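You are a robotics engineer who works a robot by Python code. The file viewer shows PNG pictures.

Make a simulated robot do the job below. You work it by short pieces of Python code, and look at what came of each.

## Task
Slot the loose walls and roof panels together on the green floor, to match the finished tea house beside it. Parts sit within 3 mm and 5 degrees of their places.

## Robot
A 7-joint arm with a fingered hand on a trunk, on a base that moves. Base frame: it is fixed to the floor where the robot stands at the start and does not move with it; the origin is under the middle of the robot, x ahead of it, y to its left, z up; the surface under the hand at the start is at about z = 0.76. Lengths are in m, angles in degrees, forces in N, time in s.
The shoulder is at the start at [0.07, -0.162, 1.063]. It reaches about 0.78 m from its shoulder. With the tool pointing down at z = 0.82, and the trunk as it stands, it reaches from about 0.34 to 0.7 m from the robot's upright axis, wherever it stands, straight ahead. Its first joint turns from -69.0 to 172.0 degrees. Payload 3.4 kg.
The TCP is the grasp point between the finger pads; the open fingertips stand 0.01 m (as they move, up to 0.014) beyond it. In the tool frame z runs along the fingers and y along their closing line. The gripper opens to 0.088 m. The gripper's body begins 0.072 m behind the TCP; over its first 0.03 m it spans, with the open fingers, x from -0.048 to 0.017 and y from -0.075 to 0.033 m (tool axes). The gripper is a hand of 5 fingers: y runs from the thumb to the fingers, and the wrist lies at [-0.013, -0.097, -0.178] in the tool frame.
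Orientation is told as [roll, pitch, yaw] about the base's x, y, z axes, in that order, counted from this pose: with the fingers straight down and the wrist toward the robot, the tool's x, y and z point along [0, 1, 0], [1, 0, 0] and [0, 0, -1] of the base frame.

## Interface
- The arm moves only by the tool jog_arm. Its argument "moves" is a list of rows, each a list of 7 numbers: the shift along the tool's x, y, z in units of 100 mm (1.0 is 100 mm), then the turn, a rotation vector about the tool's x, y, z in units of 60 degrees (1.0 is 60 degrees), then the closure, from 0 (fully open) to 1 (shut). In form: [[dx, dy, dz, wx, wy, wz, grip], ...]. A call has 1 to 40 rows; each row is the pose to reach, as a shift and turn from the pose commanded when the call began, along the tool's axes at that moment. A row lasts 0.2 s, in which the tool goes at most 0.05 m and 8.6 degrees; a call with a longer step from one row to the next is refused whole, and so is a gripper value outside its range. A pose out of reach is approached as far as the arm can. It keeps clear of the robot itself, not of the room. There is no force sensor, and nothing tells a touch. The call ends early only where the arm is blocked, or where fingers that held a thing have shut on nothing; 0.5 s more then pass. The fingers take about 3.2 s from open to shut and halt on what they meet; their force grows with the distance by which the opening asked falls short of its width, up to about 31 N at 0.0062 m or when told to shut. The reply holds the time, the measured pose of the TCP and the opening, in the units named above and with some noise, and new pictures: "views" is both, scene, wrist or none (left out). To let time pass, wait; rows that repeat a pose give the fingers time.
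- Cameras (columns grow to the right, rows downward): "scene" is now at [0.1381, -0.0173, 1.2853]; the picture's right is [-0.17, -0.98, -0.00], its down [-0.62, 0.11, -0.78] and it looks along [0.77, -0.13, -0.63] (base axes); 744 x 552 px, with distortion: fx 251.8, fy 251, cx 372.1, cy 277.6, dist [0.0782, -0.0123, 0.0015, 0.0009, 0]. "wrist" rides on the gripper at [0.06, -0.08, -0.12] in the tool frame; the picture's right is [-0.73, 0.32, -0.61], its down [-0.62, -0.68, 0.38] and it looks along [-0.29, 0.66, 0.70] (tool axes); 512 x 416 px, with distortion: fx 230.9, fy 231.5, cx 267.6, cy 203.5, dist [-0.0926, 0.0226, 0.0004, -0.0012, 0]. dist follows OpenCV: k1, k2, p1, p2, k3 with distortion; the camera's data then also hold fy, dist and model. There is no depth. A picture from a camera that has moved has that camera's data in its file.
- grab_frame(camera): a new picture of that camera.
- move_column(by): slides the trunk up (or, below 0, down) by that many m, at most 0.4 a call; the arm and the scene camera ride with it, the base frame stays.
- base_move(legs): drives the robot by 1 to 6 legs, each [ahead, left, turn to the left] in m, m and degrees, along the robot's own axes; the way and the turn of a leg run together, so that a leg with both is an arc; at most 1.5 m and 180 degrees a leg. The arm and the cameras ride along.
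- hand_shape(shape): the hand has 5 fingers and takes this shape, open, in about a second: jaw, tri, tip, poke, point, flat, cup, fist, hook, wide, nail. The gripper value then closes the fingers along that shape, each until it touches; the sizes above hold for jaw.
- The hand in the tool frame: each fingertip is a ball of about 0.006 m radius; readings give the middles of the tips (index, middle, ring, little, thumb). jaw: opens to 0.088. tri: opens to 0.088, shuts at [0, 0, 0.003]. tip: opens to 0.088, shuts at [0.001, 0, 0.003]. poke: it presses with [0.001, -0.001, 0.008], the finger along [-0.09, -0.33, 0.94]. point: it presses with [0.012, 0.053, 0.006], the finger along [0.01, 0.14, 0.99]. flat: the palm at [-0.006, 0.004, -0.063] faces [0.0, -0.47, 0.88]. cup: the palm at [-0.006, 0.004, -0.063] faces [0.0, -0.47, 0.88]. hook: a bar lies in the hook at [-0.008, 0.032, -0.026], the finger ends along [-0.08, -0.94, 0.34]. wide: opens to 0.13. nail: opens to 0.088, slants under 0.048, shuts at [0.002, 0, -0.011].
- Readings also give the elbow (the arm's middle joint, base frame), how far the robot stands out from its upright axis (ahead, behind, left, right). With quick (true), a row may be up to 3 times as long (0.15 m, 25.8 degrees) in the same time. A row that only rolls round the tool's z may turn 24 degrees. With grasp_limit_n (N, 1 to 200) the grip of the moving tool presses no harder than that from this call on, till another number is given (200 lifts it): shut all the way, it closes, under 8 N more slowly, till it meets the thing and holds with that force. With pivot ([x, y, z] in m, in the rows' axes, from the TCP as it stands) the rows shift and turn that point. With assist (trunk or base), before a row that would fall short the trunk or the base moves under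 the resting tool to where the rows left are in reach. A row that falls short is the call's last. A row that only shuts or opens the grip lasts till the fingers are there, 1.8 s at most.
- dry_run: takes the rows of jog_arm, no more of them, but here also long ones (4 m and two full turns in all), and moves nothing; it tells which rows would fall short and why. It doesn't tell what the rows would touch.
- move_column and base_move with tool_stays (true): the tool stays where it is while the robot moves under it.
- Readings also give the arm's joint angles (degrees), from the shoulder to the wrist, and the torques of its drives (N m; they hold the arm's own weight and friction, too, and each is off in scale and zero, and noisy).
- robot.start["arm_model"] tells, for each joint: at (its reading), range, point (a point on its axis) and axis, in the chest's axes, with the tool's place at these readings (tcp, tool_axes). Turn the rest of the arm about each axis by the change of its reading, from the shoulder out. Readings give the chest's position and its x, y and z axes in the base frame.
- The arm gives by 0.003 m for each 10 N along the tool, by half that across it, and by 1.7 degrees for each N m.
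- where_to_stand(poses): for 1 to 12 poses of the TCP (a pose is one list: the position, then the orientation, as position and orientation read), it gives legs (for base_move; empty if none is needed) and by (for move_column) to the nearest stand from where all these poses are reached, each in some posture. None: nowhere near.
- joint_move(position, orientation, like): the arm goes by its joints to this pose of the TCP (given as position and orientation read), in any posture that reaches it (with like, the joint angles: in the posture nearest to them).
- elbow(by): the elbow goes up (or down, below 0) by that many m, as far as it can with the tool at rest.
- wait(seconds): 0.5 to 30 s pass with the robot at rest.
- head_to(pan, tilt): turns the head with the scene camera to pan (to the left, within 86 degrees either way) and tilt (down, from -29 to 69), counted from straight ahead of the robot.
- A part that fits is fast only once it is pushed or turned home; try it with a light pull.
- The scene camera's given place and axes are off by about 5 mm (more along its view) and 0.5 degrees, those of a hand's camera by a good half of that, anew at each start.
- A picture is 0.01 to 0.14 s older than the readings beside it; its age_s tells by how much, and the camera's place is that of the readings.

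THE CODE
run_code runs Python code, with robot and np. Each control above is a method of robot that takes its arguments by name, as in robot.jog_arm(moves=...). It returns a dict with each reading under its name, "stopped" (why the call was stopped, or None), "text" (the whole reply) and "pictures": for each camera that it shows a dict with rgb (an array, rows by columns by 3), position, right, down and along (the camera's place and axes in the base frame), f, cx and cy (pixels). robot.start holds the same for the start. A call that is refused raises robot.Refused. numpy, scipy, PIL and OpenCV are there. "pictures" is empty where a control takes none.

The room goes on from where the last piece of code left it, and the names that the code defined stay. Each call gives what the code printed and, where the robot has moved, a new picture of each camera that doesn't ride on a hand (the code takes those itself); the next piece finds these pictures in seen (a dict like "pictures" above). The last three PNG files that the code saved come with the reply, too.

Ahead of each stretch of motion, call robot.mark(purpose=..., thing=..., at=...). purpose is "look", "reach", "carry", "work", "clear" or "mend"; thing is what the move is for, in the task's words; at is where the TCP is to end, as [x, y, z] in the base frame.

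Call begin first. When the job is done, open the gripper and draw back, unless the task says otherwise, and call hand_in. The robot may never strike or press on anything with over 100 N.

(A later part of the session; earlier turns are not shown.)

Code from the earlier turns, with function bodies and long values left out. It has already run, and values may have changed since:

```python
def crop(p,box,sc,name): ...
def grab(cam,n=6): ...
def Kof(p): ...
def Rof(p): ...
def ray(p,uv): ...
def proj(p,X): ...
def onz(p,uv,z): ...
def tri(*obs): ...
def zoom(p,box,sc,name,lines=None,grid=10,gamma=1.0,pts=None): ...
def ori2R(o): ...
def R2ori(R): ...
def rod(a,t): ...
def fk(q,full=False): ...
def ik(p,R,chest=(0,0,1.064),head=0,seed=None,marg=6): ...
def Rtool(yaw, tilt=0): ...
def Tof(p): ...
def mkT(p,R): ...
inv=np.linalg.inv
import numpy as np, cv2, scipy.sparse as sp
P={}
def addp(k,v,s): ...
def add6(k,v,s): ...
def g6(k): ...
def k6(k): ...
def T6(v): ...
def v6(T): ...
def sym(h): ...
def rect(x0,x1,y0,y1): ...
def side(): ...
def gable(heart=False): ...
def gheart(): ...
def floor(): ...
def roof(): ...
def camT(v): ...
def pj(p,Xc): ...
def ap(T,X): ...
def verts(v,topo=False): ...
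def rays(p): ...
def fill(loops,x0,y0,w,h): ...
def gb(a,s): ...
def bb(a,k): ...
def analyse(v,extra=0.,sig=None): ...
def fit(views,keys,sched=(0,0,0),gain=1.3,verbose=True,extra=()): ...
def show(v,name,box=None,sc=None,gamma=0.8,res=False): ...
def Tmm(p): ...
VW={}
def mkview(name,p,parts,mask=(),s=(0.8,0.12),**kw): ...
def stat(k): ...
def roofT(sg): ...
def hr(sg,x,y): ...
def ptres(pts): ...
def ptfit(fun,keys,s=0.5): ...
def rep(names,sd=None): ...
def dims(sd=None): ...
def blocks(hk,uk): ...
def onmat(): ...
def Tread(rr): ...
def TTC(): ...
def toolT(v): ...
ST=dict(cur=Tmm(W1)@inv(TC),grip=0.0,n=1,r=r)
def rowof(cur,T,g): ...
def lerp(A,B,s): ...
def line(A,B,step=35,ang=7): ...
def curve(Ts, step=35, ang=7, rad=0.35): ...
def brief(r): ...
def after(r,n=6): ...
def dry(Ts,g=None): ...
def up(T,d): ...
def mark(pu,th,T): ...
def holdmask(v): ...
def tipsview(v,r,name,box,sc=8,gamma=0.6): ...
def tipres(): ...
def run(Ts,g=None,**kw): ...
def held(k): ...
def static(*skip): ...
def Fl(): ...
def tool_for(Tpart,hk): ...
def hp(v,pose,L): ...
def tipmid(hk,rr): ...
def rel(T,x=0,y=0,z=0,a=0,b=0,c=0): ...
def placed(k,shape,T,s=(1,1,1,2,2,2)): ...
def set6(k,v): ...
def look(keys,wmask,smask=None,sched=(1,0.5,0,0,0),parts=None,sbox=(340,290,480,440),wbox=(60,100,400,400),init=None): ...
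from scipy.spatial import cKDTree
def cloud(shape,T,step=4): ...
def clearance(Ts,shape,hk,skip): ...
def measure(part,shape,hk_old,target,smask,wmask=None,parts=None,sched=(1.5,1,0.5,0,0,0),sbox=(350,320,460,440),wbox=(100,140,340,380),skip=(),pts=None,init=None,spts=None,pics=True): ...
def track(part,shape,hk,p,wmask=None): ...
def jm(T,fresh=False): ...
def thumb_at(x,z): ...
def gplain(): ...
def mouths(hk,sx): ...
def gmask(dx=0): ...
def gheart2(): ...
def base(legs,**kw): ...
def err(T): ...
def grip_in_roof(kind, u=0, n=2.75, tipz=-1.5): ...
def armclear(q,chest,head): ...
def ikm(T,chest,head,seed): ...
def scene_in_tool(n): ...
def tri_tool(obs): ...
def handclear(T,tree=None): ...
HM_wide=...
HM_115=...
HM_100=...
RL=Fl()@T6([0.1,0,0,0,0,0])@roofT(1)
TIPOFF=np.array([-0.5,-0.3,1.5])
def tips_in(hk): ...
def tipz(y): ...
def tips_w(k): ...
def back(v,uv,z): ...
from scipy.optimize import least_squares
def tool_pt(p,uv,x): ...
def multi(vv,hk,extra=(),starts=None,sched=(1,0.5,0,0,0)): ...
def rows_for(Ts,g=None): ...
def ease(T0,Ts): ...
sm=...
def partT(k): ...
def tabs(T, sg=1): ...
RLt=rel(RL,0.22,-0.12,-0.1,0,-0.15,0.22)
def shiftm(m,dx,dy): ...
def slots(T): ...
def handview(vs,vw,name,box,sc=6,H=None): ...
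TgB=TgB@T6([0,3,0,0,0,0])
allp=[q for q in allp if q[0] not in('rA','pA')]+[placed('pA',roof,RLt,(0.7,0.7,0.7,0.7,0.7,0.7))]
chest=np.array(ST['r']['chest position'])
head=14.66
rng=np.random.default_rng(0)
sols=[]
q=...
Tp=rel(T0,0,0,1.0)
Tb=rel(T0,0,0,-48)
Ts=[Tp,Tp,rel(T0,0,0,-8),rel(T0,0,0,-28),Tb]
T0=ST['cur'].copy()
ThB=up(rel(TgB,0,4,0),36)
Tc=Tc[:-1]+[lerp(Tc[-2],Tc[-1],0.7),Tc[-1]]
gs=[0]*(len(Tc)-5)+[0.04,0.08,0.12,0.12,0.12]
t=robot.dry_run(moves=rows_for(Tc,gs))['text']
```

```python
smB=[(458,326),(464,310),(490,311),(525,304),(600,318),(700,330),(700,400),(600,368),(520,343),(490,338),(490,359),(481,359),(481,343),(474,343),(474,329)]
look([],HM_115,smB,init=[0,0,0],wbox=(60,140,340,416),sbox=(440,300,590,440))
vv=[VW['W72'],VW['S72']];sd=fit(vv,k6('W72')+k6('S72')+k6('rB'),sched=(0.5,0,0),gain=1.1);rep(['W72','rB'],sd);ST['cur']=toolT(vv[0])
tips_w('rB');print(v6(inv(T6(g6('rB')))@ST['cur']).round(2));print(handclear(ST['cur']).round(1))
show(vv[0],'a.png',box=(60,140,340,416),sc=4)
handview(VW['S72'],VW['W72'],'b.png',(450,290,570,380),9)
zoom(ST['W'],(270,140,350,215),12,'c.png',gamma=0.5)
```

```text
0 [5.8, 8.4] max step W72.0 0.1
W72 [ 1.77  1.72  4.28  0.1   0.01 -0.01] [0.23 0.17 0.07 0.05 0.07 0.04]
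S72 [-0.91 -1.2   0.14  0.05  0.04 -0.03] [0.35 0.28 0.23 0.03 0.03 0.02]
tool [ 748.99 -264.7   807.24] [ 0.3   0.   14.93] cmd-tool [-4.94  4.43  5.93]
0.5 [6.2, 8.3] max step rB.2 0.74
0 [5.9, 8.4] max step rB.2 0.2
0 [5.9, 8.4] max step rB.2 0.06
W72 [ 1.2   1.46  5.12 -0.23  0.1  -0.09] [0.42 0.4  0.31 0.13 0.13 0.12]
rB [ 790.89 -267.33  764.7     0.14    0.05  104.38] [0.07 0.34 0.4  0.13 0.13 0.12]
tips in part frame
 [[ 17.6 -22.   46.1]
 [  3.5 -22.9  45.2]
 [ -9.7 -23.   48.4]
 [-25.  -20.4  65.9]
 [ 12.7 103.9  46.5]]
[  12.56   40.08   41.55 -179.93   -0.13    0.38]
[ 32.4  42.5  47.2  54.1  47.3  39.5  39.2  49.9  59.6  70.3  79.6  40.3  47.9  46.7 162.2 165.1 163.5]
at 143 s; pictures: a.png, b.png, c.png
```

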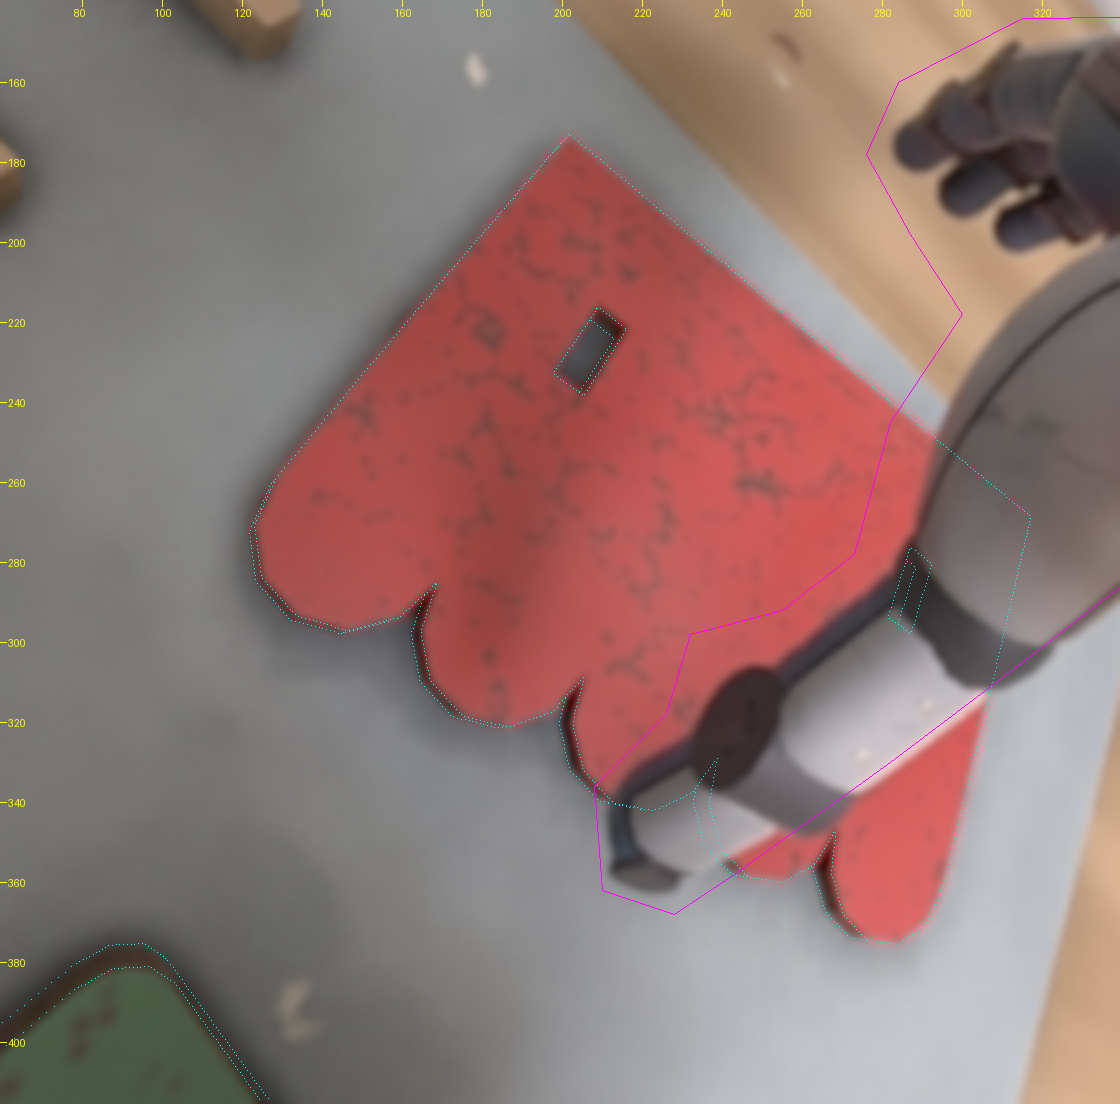

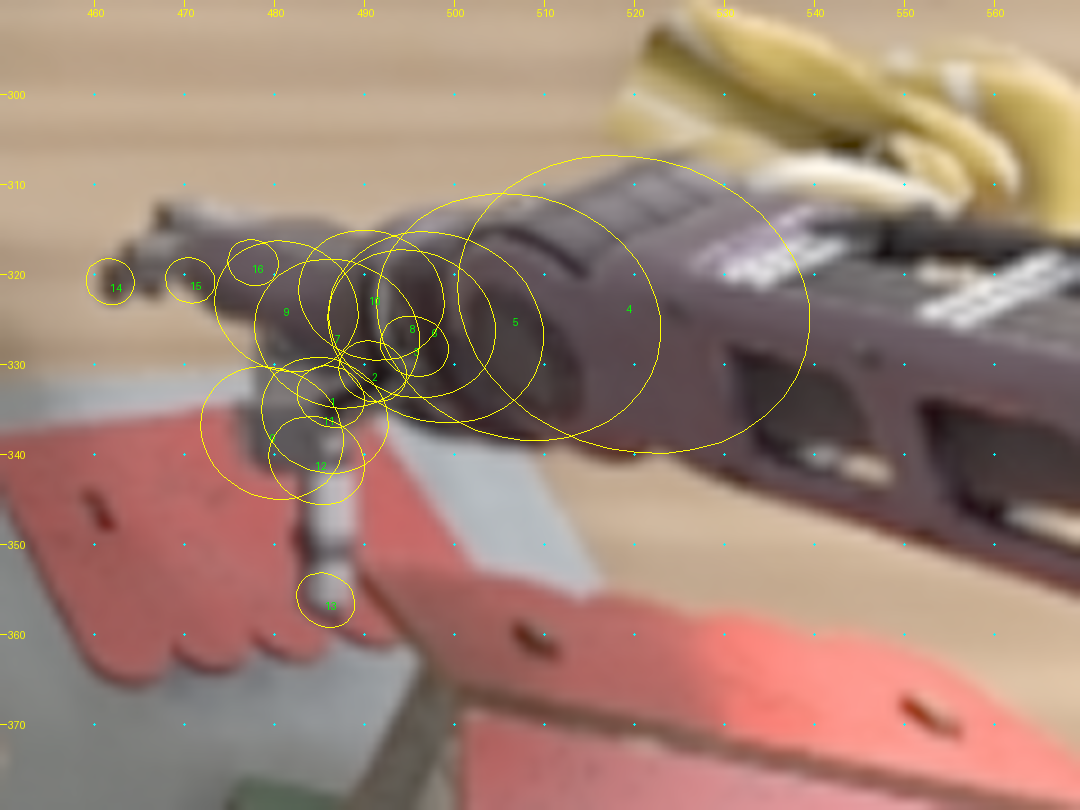

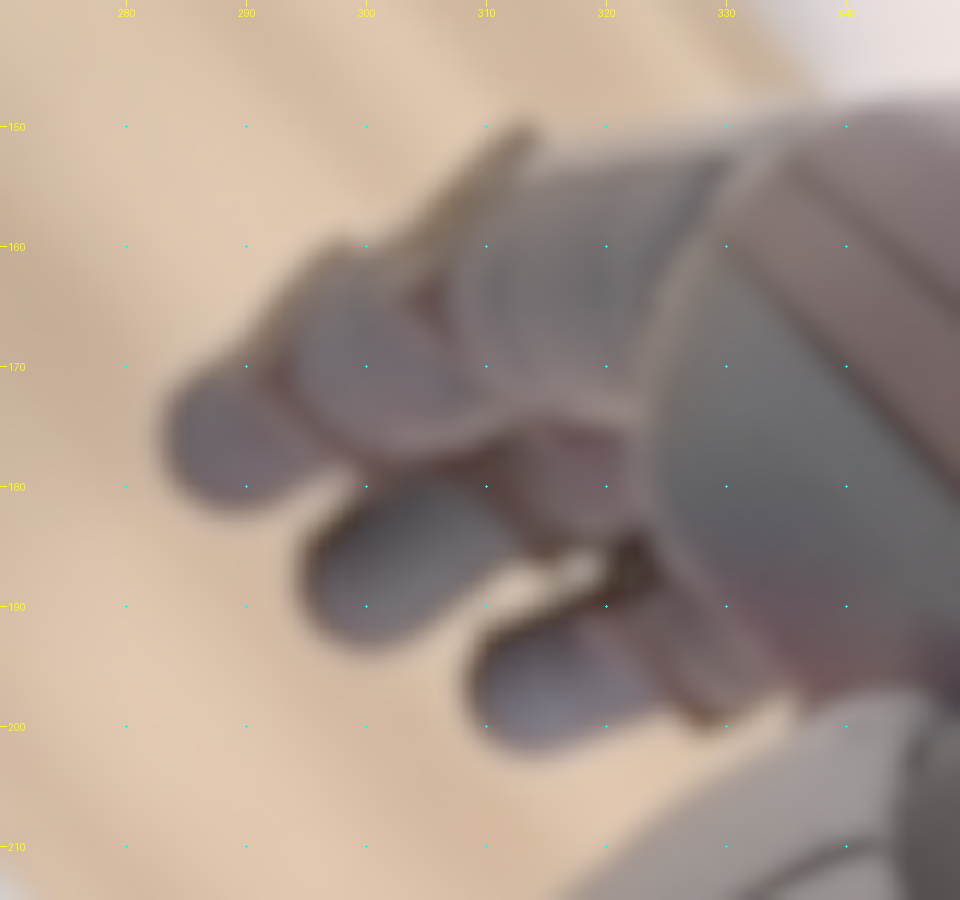

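```python
def cent(v,uv,r=6,sg=1):
    a=v['p']['rgbf'][:,:,2] if sg>0 else v['p']['rgbf'][:,:,1]
    x,y=int(uv[0]),int(uv[1]);A=a[y-r:y+r+1,x-r-2:x+r+3];Y,X=np.mgrid[y-r:y+r+1,x-r-2:x+r+3]
    m=np.ones(A.shape,bool);m[1:-1,1:-1]=False;c=np.linalg.lstsq(np.c_[X[m],Y[m],np.ones(m.sum())],A[m],rcond=None)[0]
    w=sg*(A-(c[0]*X+c[1]*Y+c[2]));w=np.clip(w-0.3*w.max(),0,None);return np.array([(w*X).sum(),(w*Y).sum()])/w.sum()
def tri2(obs):
    f=lambda X:np.concatenate([pj(v['p'],ap(inv(camT(v)),X[None]))[0]-u for v,u in obs]);r=least_squares(f,np.array([800,-200,765.]));return r.x.round(2),np.abs(r.fun).max().round(2)
a=VW['W72']
for uv,sg,nm in[((255,150),-1,'table dark'),((211,104),1,'table white'),((108,96),1,'mat1'),((178,157),1,'mat2'),((133,392),1,'mat3')]:
    u=cent(a,uv,8,sg);X=np.array(back(a,u,765)).reshape(-1)[:3];print(nm,u.round(1),X.round(1))
    for k in('W63','W66','W56','W55','W67','W71'):
        b=VW[k];Xc=ap(inv(camT(b)),X[None]);w=pj(b['p'],Xc)[0]
        if Xc[0,2]>0 and 12<w[0]<500 and 12<w[1]<404:
            c=cent(b,w,7,sg);print('   ',k,w.round(1),c.round(1),tri2([(a,u),(b,c)]))
TB=T6(g6('rB'))
for uv in[(200,137),(240,180),(290,233)]: print(ap(inv(TB),np.array(back(a,uv,765)).reshape(1,3)).round(1))
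```

```text
table dark [256.5 150.8] [ 853.1 -206.3  765. ]
    W63 [178.   53.5] [178.1  56.8] (array([ 852.02, -205.97,  763.73]), np.float64(1.39))
    W66 [174.4  64.7] [172.5  66. ] (array([ 854.14, -205.93,  763.19]), np.float64(0.65))
    W56 [161.4  96.7] [152.9  94.2] (array([ 860.99, -205.65,  759.47]), np.float64(0.59))
    W55 [309.2 251.9] [300.2 244.3] (array([ 900.38, -200.33,  724.97]), np.float64(1.94))
table white [211.3 104.3] [ 841.9 -141.1  765. ]
    W63 [126.1  82.5] [125.5  82.4] (array([ 842.19, -141.01,  764.77]), np.float64(0.03))
    W66 [125.2  95.1] [125.6  95.3] (array([ 841.62, -141.22,  765.13]), np.float64(0.06))
    W56 [107.5 134.4] [109.8 133.4] (array([ 840.88, -141.99,  766.47]), np.float64(0.5))
    W55 [290.3 233.9] [289.6 233.8] (array([ 843.18, -140.45,  763.66]), np.float64(0.29))
    W67 [327.3 403.2] [331.3 399.9] (array([ 854.11, -135.44,  755.21]), np.float64(0.44))
    W71 [306.9 397.5] [311.  394.4] (array([ 854.21, -135.38,  755.02]), np.float64(0.37))
mat1 [108.4  97.3] [ 752.9 -111.   765. ]
    W63 [198. 203.] [200.9 201.1] (array([ 752.14, -112.25,  766.67]), np.float64(0.39))
    W66 [192.2 207.7] [192.7 207.9] (array([ 752.65, -111.11,  765.13]), np.float64(0.15))
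    W56 [169.6 249.2] [172.5 245.8] (array([ 752.36, -112.78,  767.18]), np.float64(1.19))
    W55 [263.5 248.9] [262.7 246.1] (array([ 755.85, -107.64,  760.93]), np.float64(1.11))
    W67 [307.9 360.5] [306.2 364. ] (array([ 749.24, -115.48,  771.02]), np.float64(0.17))
    W71 [289.8 356.3] [287.  356.4] (array([ 750.74, -113.16,  767.24]), np.float64(1.55))
mat2 [178.5 157.1] [ 768.9 -176.7  765. ]
    W63 [231.3 139.7] [228.6 135.4] (array([ 771.36, -176.77,  764.63]), np.float64(2.31))
    W66 [224.8 146.9] [222.4 146.2] (array([ 770.35, -176.31,  763.63]), np.float64(0.58))
    W56 [208.3 181.3] [209.6 183.2] (array([ 767.69, -176.63,  765.42]), np.float64(1.1))
    W55 [287.3 267.6] [285.9 267. ] (array([ 771.54, -175.42,  761.05]), np.float64(0.27))
    W67 [284.7 397.5] [285.  397.6] (array([ 769.05, -176.63,  764.92]), np.float64(0.23))
    W71 [266.2 390.9] [266.7 390.9] (array([ 769.35, -176.49,  764.52]), np.float64(0.26))
mat3 [132.9 391.8] [ 650.6 -275.5  765. ]
    W63 [341.4 178.4] [340.7 178.5] (array([ 650.55, -275.81,  763.96]), np.float64(0.07))
    W66 [332.9 181.6] [330.1 180.6] (array([ 650.67, -276.72,  761.47]), np.float64(1.66))
    W56 [322.6 208.2] [323.3 206.7] (array([ 650.75, -275.09,  766.92]), np.float64(1.03))
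    W55 [295.2 353.1] [287.8 356.7] (array([ 649.68, -282.99,  739.28]), np.float64(0.65))
    W71 [166.3 395.9] [165.2 394.8] (array([ 650.43, -276.47,  762.18]), np.float64(0.83))
[[ 93.3 -34.6   0.5]]
[[ 40.8 -26.9   0.4]]
[[-30.4 -17.1   0.3]]
at 143 s; pictures: none, as the robot has not moved
```

```python
for uv,sg,nm in[((255,150),-1,'table dark'),((211,104),1,'table white')]:
    u=cent(a,uv,8,sg);X=np.array(back(a,u,755)).reshape(-1)[:3];print(nm,u.round(1),X.round(1))
    for k in('W63','W66','W56','W55','W67','W71'):
        b=VW[k];Xc=ap(inv(camT(b)),X[None]);w=pj(b['p'],Xc)[0]
        if Xc[0,2]>0 and 12<w[0]<500 and 12<w[1]<404:
            c=cent(b,w,7,sg);print('   ',k,w.round(1),c.round(1),tri2([(a,u),(b,c)]))
A=a['p']['rgbf'];D=A[:,:,0]-A[:,:,2];E=[]
for y in range(10,232,10):
    x0=int(65+y*0.98);row=D[y,x0-15:x0+15];lo,hi=row[:4].mean(),row[-4:].mean()
    if y>165: row=D[y,x0-7:x0+7];lo,hi=row[:2].mean(),row[-2:].mean();x0+=8
    m=(lo+hi)/2;i=np.argmax(row>m);x=x0-15+i-1+(m-row[i-1])/(row[i]-row[i-1]);E.append(np.array(back(a,(x,y),764.7)).reshape(3))
E=np.array(E);print(E.round(1)[::3]);e=ap(inv(TB),E);print(np.polyfit(e[:,0],e[:,1],1))
```

```text
table dark [256.5 150.8] [ 865.5 -204.8  755. ]
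    W63 [162.3  52.3] [162.9  51.5] (array([ 865.28, -204.95,  755.81]), np.float64(0.37))
    W66 [159.6  63.4] [160.2  62.6] (array([ 865.29, -204.97,  755.77]), np.float64(0.36))
    W56 [147.3  94.6] [147.7  94.2] (array([ 865.37, -204.92,  755.42]), np.float64(0.2))
    W55 [307.3 249.3] [300.  244.2] (array([ 901.17, -200.22,  724.23]), np.float64(2.03))
table white [211.3 104.3] [ 853.6 -135.5  755. ]
    W63 [103.2  82.9] [102.7  81.8] (array([ 854.14, -135.55,  755.21]), np.float64(0.41))
    W66 [104.   95.4] [103.5  94.3] (array([ 854.18, -135.57,  755.21]), np.float64(0.45))
    W56 [ 87.2 133.8] [ 86.5 133.4] (array([ 854.18, -135.41,  754.79]), np.float64(0.19))
    W55 [287.7 230.6] [287.  229.7] (array([ 856.86, -133.97,  752.25]), np.float64(0.0))
    W67 [330.6 399.3] [331.3 399.9] (array([ 854.12, -135.44,  755.2 ]), np.float64(0.44))
    W71 [310.4 393.9] [311.  394.4] (array([ 854.23, -135.37,  755.01]), np.float64(0.37))
[[ 778.5  -24.5  764.7]
 [ 782.7  -55.6  764.7]
 [ 787.2  -88.9  764.7]
 [ 791.9 -123.3  764.7]
 [ 796.5 -158.4  764.7]
 [ 801.6 -194.8  764.7]
 [ 807.1 -233.1  764.7]
 [ 812.4 -273.6  764.7]]
[ -0.116  -20.5641]
at 143 s; pictures: none, as the robot has not moved
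```

```python
def thumb_pose(TP,usn,tip,yaw,tilt):
    R=Rtool(yaw,tilt);return mkT(ap(TP,np.array([usn],float))[0]-R@(np.array(tip)+TIPOFF),R)
TBf=T6(np.r_[g6('rB')[:3],0,0,g6('rB')[5]]);TBf[2,3]+=0.2
tips=np.array(ST['r']['fingertips'])*1000
for tl in(0,-0.5,-1,-2):
    T=thumb_pose(TBf,[14.2,102,7.2],[0.3,-63.4,-6.8],14.4,tl);print(tl,handclear(T)[:7].round(1),armclear(ikm(T,chest,head,np.array(ST['r']['joint angles']))[0],chest,head));print(ap(inv(TBf)@T,tips+TIPOFF).round(1).tolist())
for yw in(10,18,22):
    T=thumb_pose(TBf,[14.2,102,7.2],[0.3,-63.4,-6.8],yw,0);print(yw,handclear(T)[:7].round(1));print(ap(inv(TBf)@T,tips+TIPOFF).round(1).tolist())
T=thumb_pose(TBf,[14.2,102,7.2],[0.3,-63.4,-6.8],14.4,0)
ct=ap(inv(T),np.concatenate([cloud(q[1],q[2](None),1.5) for q in allp if q[0][:2]=='hr']))
ax=np.array([0,0.602,0.7986]);d=ct-[-13,-97,-178];l=d@ax;rad=np.linalg.norm(d-l[:,None]*ax,axis=1)
for l0 in range(-60,90,10):
    m=(l>=l0)&(l<l0+10)
    if m.any(): i=np.argmin(np.where(m,rad,1e9));print(l0,rad[i].round(1),ct[i].round())
```

```text
0 [18.6 17.5 17.2 22.6 18.2 11.4 30.8] (20, array([ 448., -318., 1100.]))
[[19.0, -23.8, 6.5], [4.9, -24.6, 5.6], [-8.3, -24.6, 8.9], [-23.5, -21.9, 26.4], [15.0, 102.1, 6.8]]
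-0.5 [19.1 18.4 18.2 23.5 19.2 12.4 31.6] (21, array([ 449., -316., 1099.]))
[[19.0, -23.8, 5.4], [4.9, -24.6, 4.5], [-8.3, -24.6, 7.8], [-23.5, -22.1, 25.3], [15.0, 102.1, 6.8]]
-1 [19.6 19.3 19.2 24.4 20.2 13.4 32.5] (21, array([ 450., -315., 1098.]))
[[19.0, -23.8, 4.3], [4.9, -24.6, 3.4], [-8.3, -24.6, 6.7], [-23.5, -22.2, 24.2], [15.0, 102.1, 6.8]]
-2 [20.7 21.2 21.2 26.3 22.2 15.4 34.1] (23, array([ 451., -312., 1097.]))
[[19.0, -23.7, 2.1], [4.9, -24.5, 1.2], [-8.3, -24.6, 4.5], [-23.5, -22.5, 22.1], [15.0, 102.1, 6.8]]
10 [22.5 21.  19.4 23.6 17.1 10.4 30.5]
[[9.4, -23.8, 6.5], [-4.7, -23.5, 5.6], [-17.9, -22.5, 8.9], [-32.8, -18.7, 26.4], [15.0, 102.0, 6.8]]
18 [15.2 14.6 15.5 21.9 19.  12.1 31. ]
[[26.9, -23.2, 6.5], [12.9, -24.9, 5.6], [-0.3, -25.8, 8.9], [-15.6, -24.0, 26.4], [15.0, 102.2, 6.8]]
22 [11.4 11.5 13.9 21.2 20.1 13.  31.2]
[[35.6, -22.1, 6.5], [21.8, -24.7, 5.6], [8.7, -26.5, 8.9], [-6.7, -25.8, 26.4], [15.0, 102.2, 6.8]]
-60 76.5 [   6. -186. -173.]
-50 72.9 [   4. -178. -167.]
-40 69.4 [   3. -169. -161.]
-30 65.8 [   1. -161. -155.]
-20 62.1 [   0. -151. -149.]
-10 58.6 [  -2. -143. -143.]
0 55.1 [  -3. -134. -137.]
10 51.5 [   1. -125. -132.]
20 47.9 [  -1. -116. -126.]
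30 44.3 [  -3. -108. -120.]
40 44.2 [  -4. -107. -120.]
at 143 s; pictures: none, as the robot has not moved
```

```python
TH=[0.3,-63.4,-6.8]
T1=thumb_pose(TBf,[14.2,102.5,7.6],TH,12.5,-0.3)
T0=ST['cur'].copy()
mark('reach','roof panel',T1)
r=run([lerp(T0,T1,s) for s in(0.3,0.62,0.87,1)]);print(r['elbow'])
def lookB(mask,dx=0,dy=0,prior=None,wbox=(100,110,350,400)):
    n=ST['n']
    if prior is not None: add6('rB',prior,[4,4,0.3,0.3,0.3,4])
    prev=[k for k in VW if k[0]=='W'][-1]
    look(['rB'],mask,shiftm(smB,dx,dy),init=g6(prev),wbox=wbox,sbox=(430,300,560,420))
    tips_w('rB');print(v6(inv(T6(g6('rB')))@ST['cur']).round(2),handclear(ST['cur'])[:7].round(1))
lookB(HM_115,-4,8)
```

```text
stopped None | pos [0.7467, -0.262, 0.7694] [0.5, 0.3, 12.4] gap 0.114 
 q [66.5, 51.4, -110.9, 54.1, 94.9, -13.0, 10.1] tau [11.56, 3.53, 3.28, -1.16, -0.1, 0.55, 0.08] chest [0.1014, -0.0171, 1.2084] 
 tips [[0.0051, 0.0624, -0.0061], [-0.009, 0.0632, -0.0052], [-0.0222, 0.0632, -0.0085], [-0.0374, 0.0605, -0.026], [0.0011, -0.0635, -0.0064]]
view 73 tool [ 747.  -262.   770.5] [ 0.62  0.26 12.26]
[0.4515, -0.3217, 1.1126]
0 [6.2, 9.7] max step S73.1 0.12
W73 [ 1.45  2.17  4.8   0.06  0.   -0.25] [0.38 0.43 0.39 0.15 0.14 0.13]
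S73 [-1.12 -1.25  0.28  0.04  0.07 -0.04] [0.38 0.32 0.25 0.03 0.03 0.02]
rB [ 790.7  -267.24  765.47   -0.     -0.06  104.38] [0.12 0.4  0.53 0.14 0.14 0.14]
tool [ 749.99 -265.22  767.29] [ 0.48  0.29 12.47] cmd-tool [-4.58  5.09  6.42]
tips in part frame
 [[ 14.6 -23.3   6.1]
 [  0.4 -23.6   5.1]
 [-12.8 -23.2   8.3]
 [-28.  -20.1  25.7]
 [ 14.8 102.6   7. ]]
[  12.07   38.93    1.81 -179.72   -0.42   -1.92] [19.4 18.8 18.6 23.8 18.8 11.5 30.9]
at 144 s; pictures: scene, a.png, b.png
```

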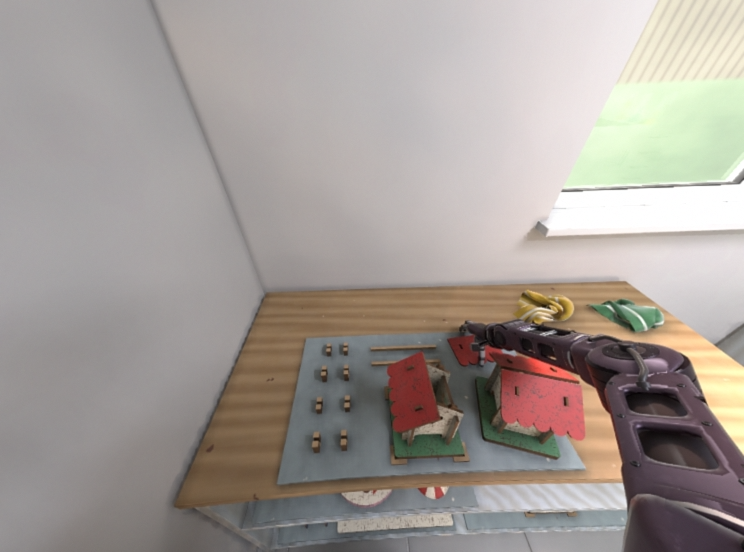

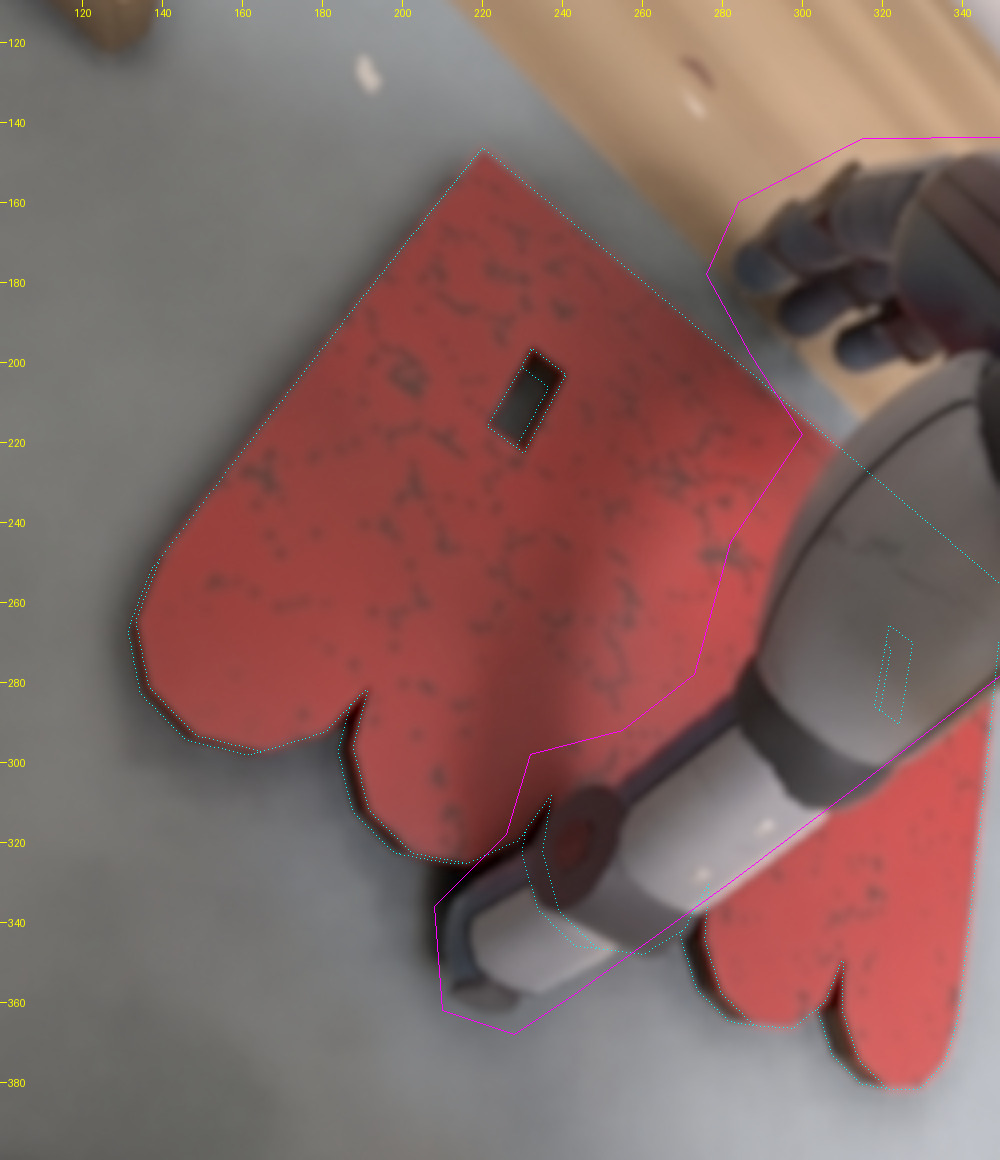

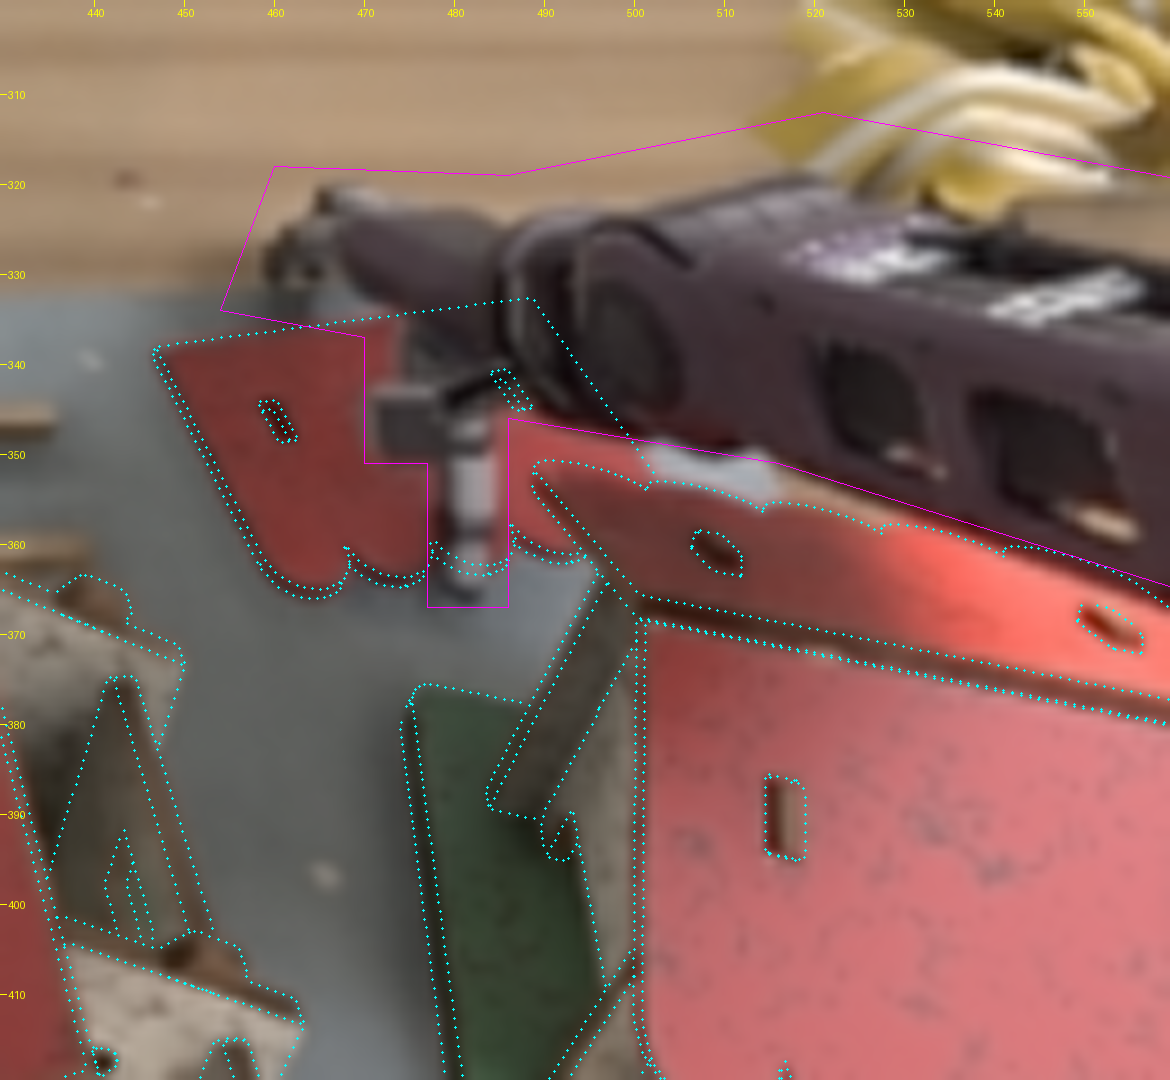

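```python
T0=ST['cur'].copy();TB=T6(g6('rB'));gB=g6('rB').copy()
c=ap(inv(TB)@T0,(np.array(TH)+TIPOFF)[None])[0];print(c)
T2=thumb_pose(TB,[13.5,c[1]-28,c[2]-0.3],TH,9.5,-1.0)
mark('work','roof panel',T2)
r=run([lerp(T0,T2,s) for s in(0.12,0.3,0.52,0.74,0.92,1)])
zoom(ST['W'],(0,0,512,416),2,'c.png',grid=50)
pr=v6(TB@T6([0,-23.5,0,0,0,-2.5]))
v=mkview('W%d'%ST['n'],ST['W'],static(),[HM_115],s=(2.5,.2));set6(v['name'],g6('W73'));add6('rB',pr,[5,5,0.3,0.3,0.3,5]);show(v,'a.png',box=(100,110,350,400))
```

```text
[ 13.9567 102.5747   7.4245]
stopped None | pos [0.775, -0.2581, 0.7694] [-0.3, 0.9, 9.7] gap 0.114 
 q [63.4, 44.4, -103.2, 40.4, 103.1, -18.7, -1.1] tau [12.53, 3.72, 2.82, -1.71, -0.07, 0.52, 0.13] chest [0.1015, -0.0169, 1.2084] 
 tips [[0.0051, 0.0624, -0.0061], [-0.009, 0.0632, -0.0052], [-0.0222, 0.0632, -0.0085], [-0.0374, 0.0605, -0.026], [0.0011, -0.0635, -0.0064]]
view 74 tool [ 775.  -258.3  769.5] [-0.18  0.85  9.45]
at 146 s; pictures: scene, c.png, a.png
```

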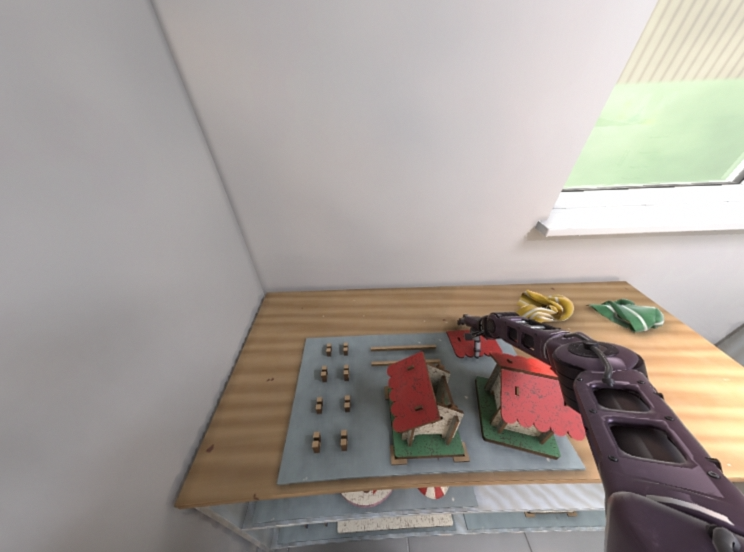

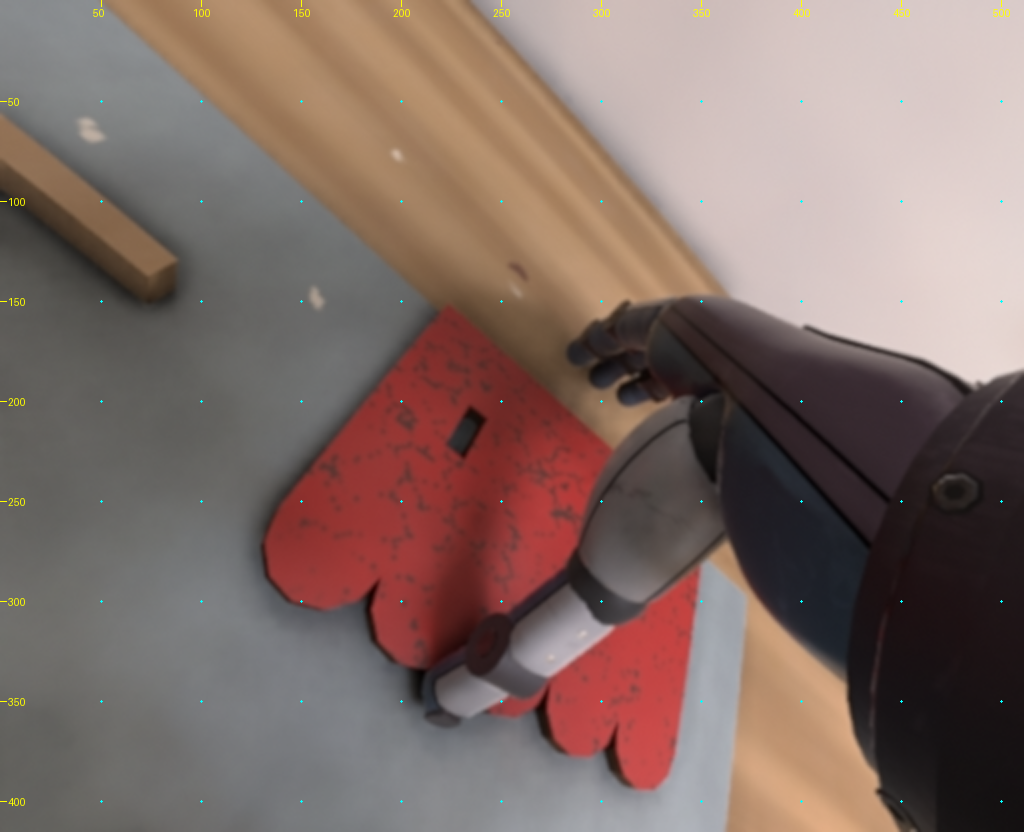

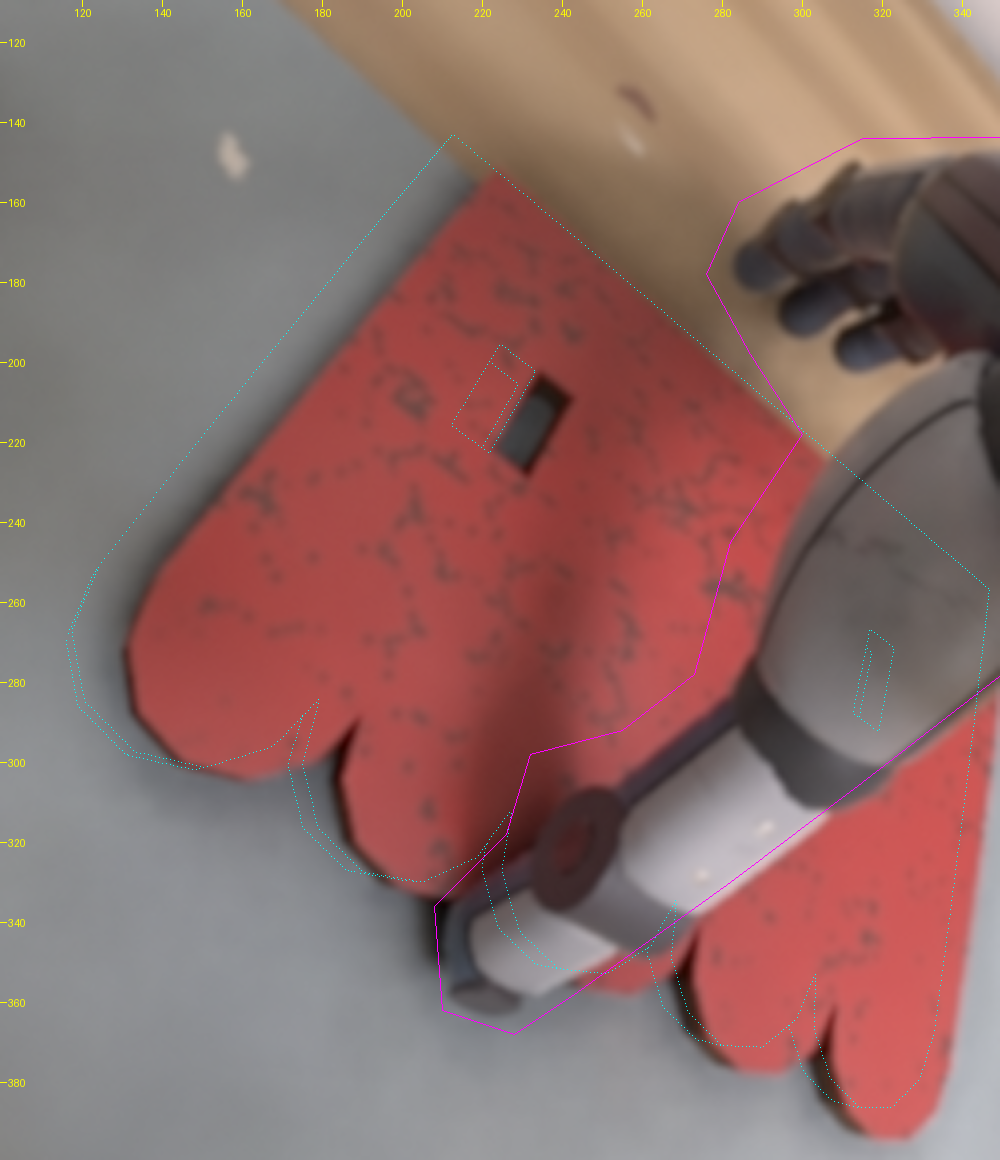

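```python
L2=P['Lr']/2;tr=P['tr']
pts=[((L2,0,tr),(223.3,151.8)),((P['gs'],P['rd'],tr),(232.5,215)),((42.6,84.66,tr),(189.7,288.5)),((-42.6,84.66,tr),(308.5,359.5))]
ptfit(lambda:hp(v,lambda v:T6(g6('rB')),pts),k6('rB'),s=0.4);print(g6('rB').round(2))
pr=g6('rB').copy();pr[2:5]=[765.3,0,0]
del VW['W74']
lookB(HM_115,-9,3,prior=pr)
TB=T6(g6('rB'));e=ap(inv(TB),E);print('mat edge',np.polyfit(e[:,0],e[:,1],1))
```

```text
rms px 0.37669492556821105 max 0.9341844956607304
[ 814.43 -269.88  765.06   -0.04    0.37   99.87]
0 [5.9, 10.0] max step S74.1 0.15
W74 [ 2.36  2.23  4.63 -0.   -0.03 -0.06] [0.44 0.52 0.5  0.17 0.17 0.16]
S74 [-1.21 -1.27  0.38  0.03  0.08 -0.03] [0.39 0.32 0.25 0.03 0.03 0.02]
rB [ 814.45 -270.93  765.39    0.01    0.01   99.46] [0.48 0.37 0.29 0.17 0.16 0.18]
tool [ 777.94 -262.26  766.85] [-0.2   0.89  9.49] cmd-tool [-4.71  5.32  5.93]
tips in part frame
 [[ 19.2 -27.6   5.1]
 [  5.1 -28.4   4.2]
 [ -8.1 -28.4   7.6]
 [-23.2 -26.   25.2]
 [ 15.1  98.3   7.3]]
[  14.55   34.6     1.46 -179.12    0.19    0.04] [42.  45.8 46.5 49.6 34.4 34.6 56.7]
mat edge [-0.0296  2.4348]
at 146 s; pictures: a.png, b.png
```

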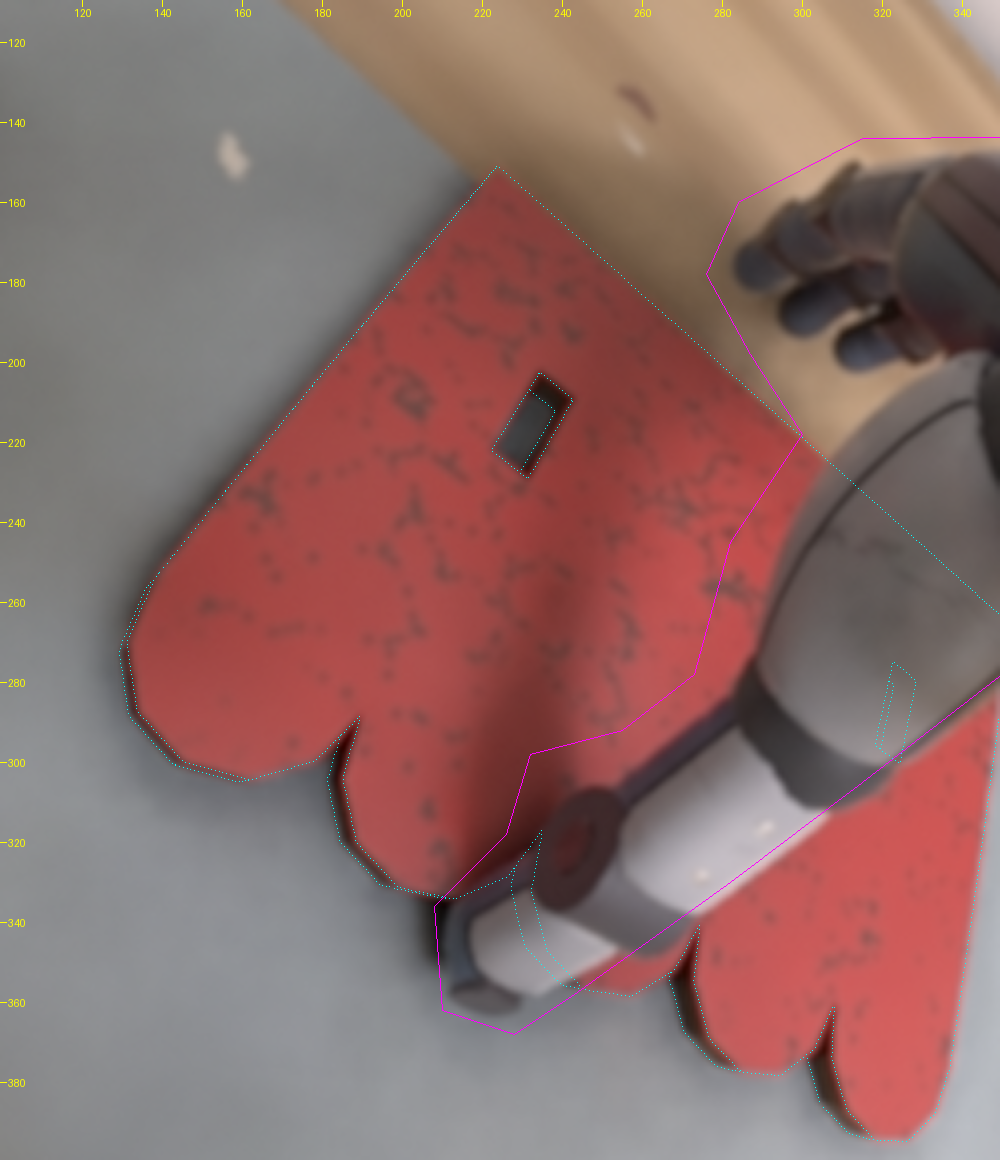

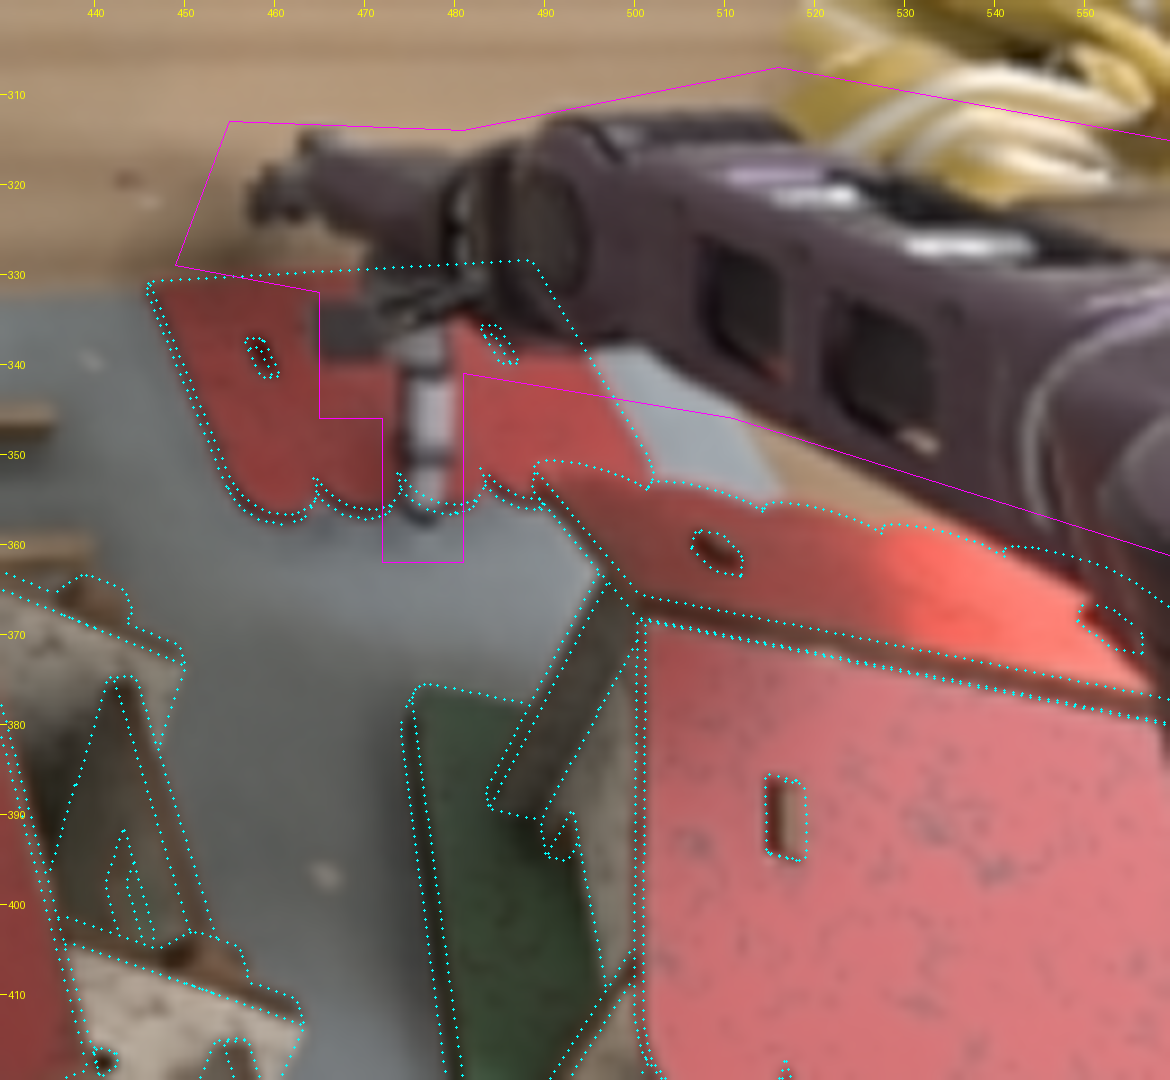

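```python
T0=ST['cur'].copy();TB=T6(g6('rB'));gB=g6('rB').copy()
T3=thumb_pose(TB,[14.7,98.0,5.4],[0,-52,0.2],7.0,-1.3)
print(v6(inv(TB)@T3).round(1),handclear(T3)[:7].round(1))
mark('reach','roof panel',T3)
r=run([lerp(T0,T3,0.55),T3,T3,T3],[0.12,0.12,1,1],grasp_limit_n=7)
lookB(HM_100,-5,4,prior=gB)
zoom(ST['W'],(190,280,280,360),10,'c.png',gamma=0.55)
```

```text
[  13.    45.7    5.9 -178.7   -0.    -2.5] [39.5 41.4 40.9 43.7 32.6 27.5 46.2]
stopped None | pos [0.7651, -0.2639, 0.7757] [0.2, 1.6, 6.7] gap 0.083 
 q [67.8, 47.6, -111.7, 48.2, 93.8, -16.7, 16.3] tau [10.48, 3.98, 2.24, -1.1, 0.02, -0.06, 0.05] chest [0.1015, -0.0168, 1.2084] 
 tips [[0.0052, 0.0467, 0.003], [-0.0097, 0.0472, 0.0035], [-0.0221, 0.0469, -0.0005], [-0.0354, 0.041, -0.0133], [0.0002, -0.0528, 0.0]]
view 75 tool [ 763.5 -261.9  776.1] [0.21 1.58 6.8 ]
0 [6.0, 10.2] max step S75.1 0.13
W75 [ 1.92  1.2   5.93 -0.02  0.01 -0.05] [0.46 0.53 0.5  0.17 0.17 0.16]
S75 [-1.25 -1.34  0.31  0.03  0.08 -0.03] [0.38 0.32 0.25 0.03 0.03 0.02]
rB [ 812.29 -271.63  765.49    0.     -0.09   98.71] [0.49 0.38 0.29 0.17 0.16 0.18]
tool [ 767.54 -265.38  772.53] [0.16 1.61 6.82] cmd-tool [-5.03  5.06  4.67]
tips in part frame
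 [[ 16.1  -3.1   1.2]
 [  1.2  -3.1   0.7]
 [-11.2  -2.5   4.7]
 [-24.3   3.5  17.6]
 [ 14.4  96.4   7. ]]
[  12.97   43.28    7.02 -178.4    -0.07   -1.89] [40.8 43.1 42.7 45.5 34.7 29.1 47. ]
at 148 s; pictures: scene, a.png, b.png, c.png
```

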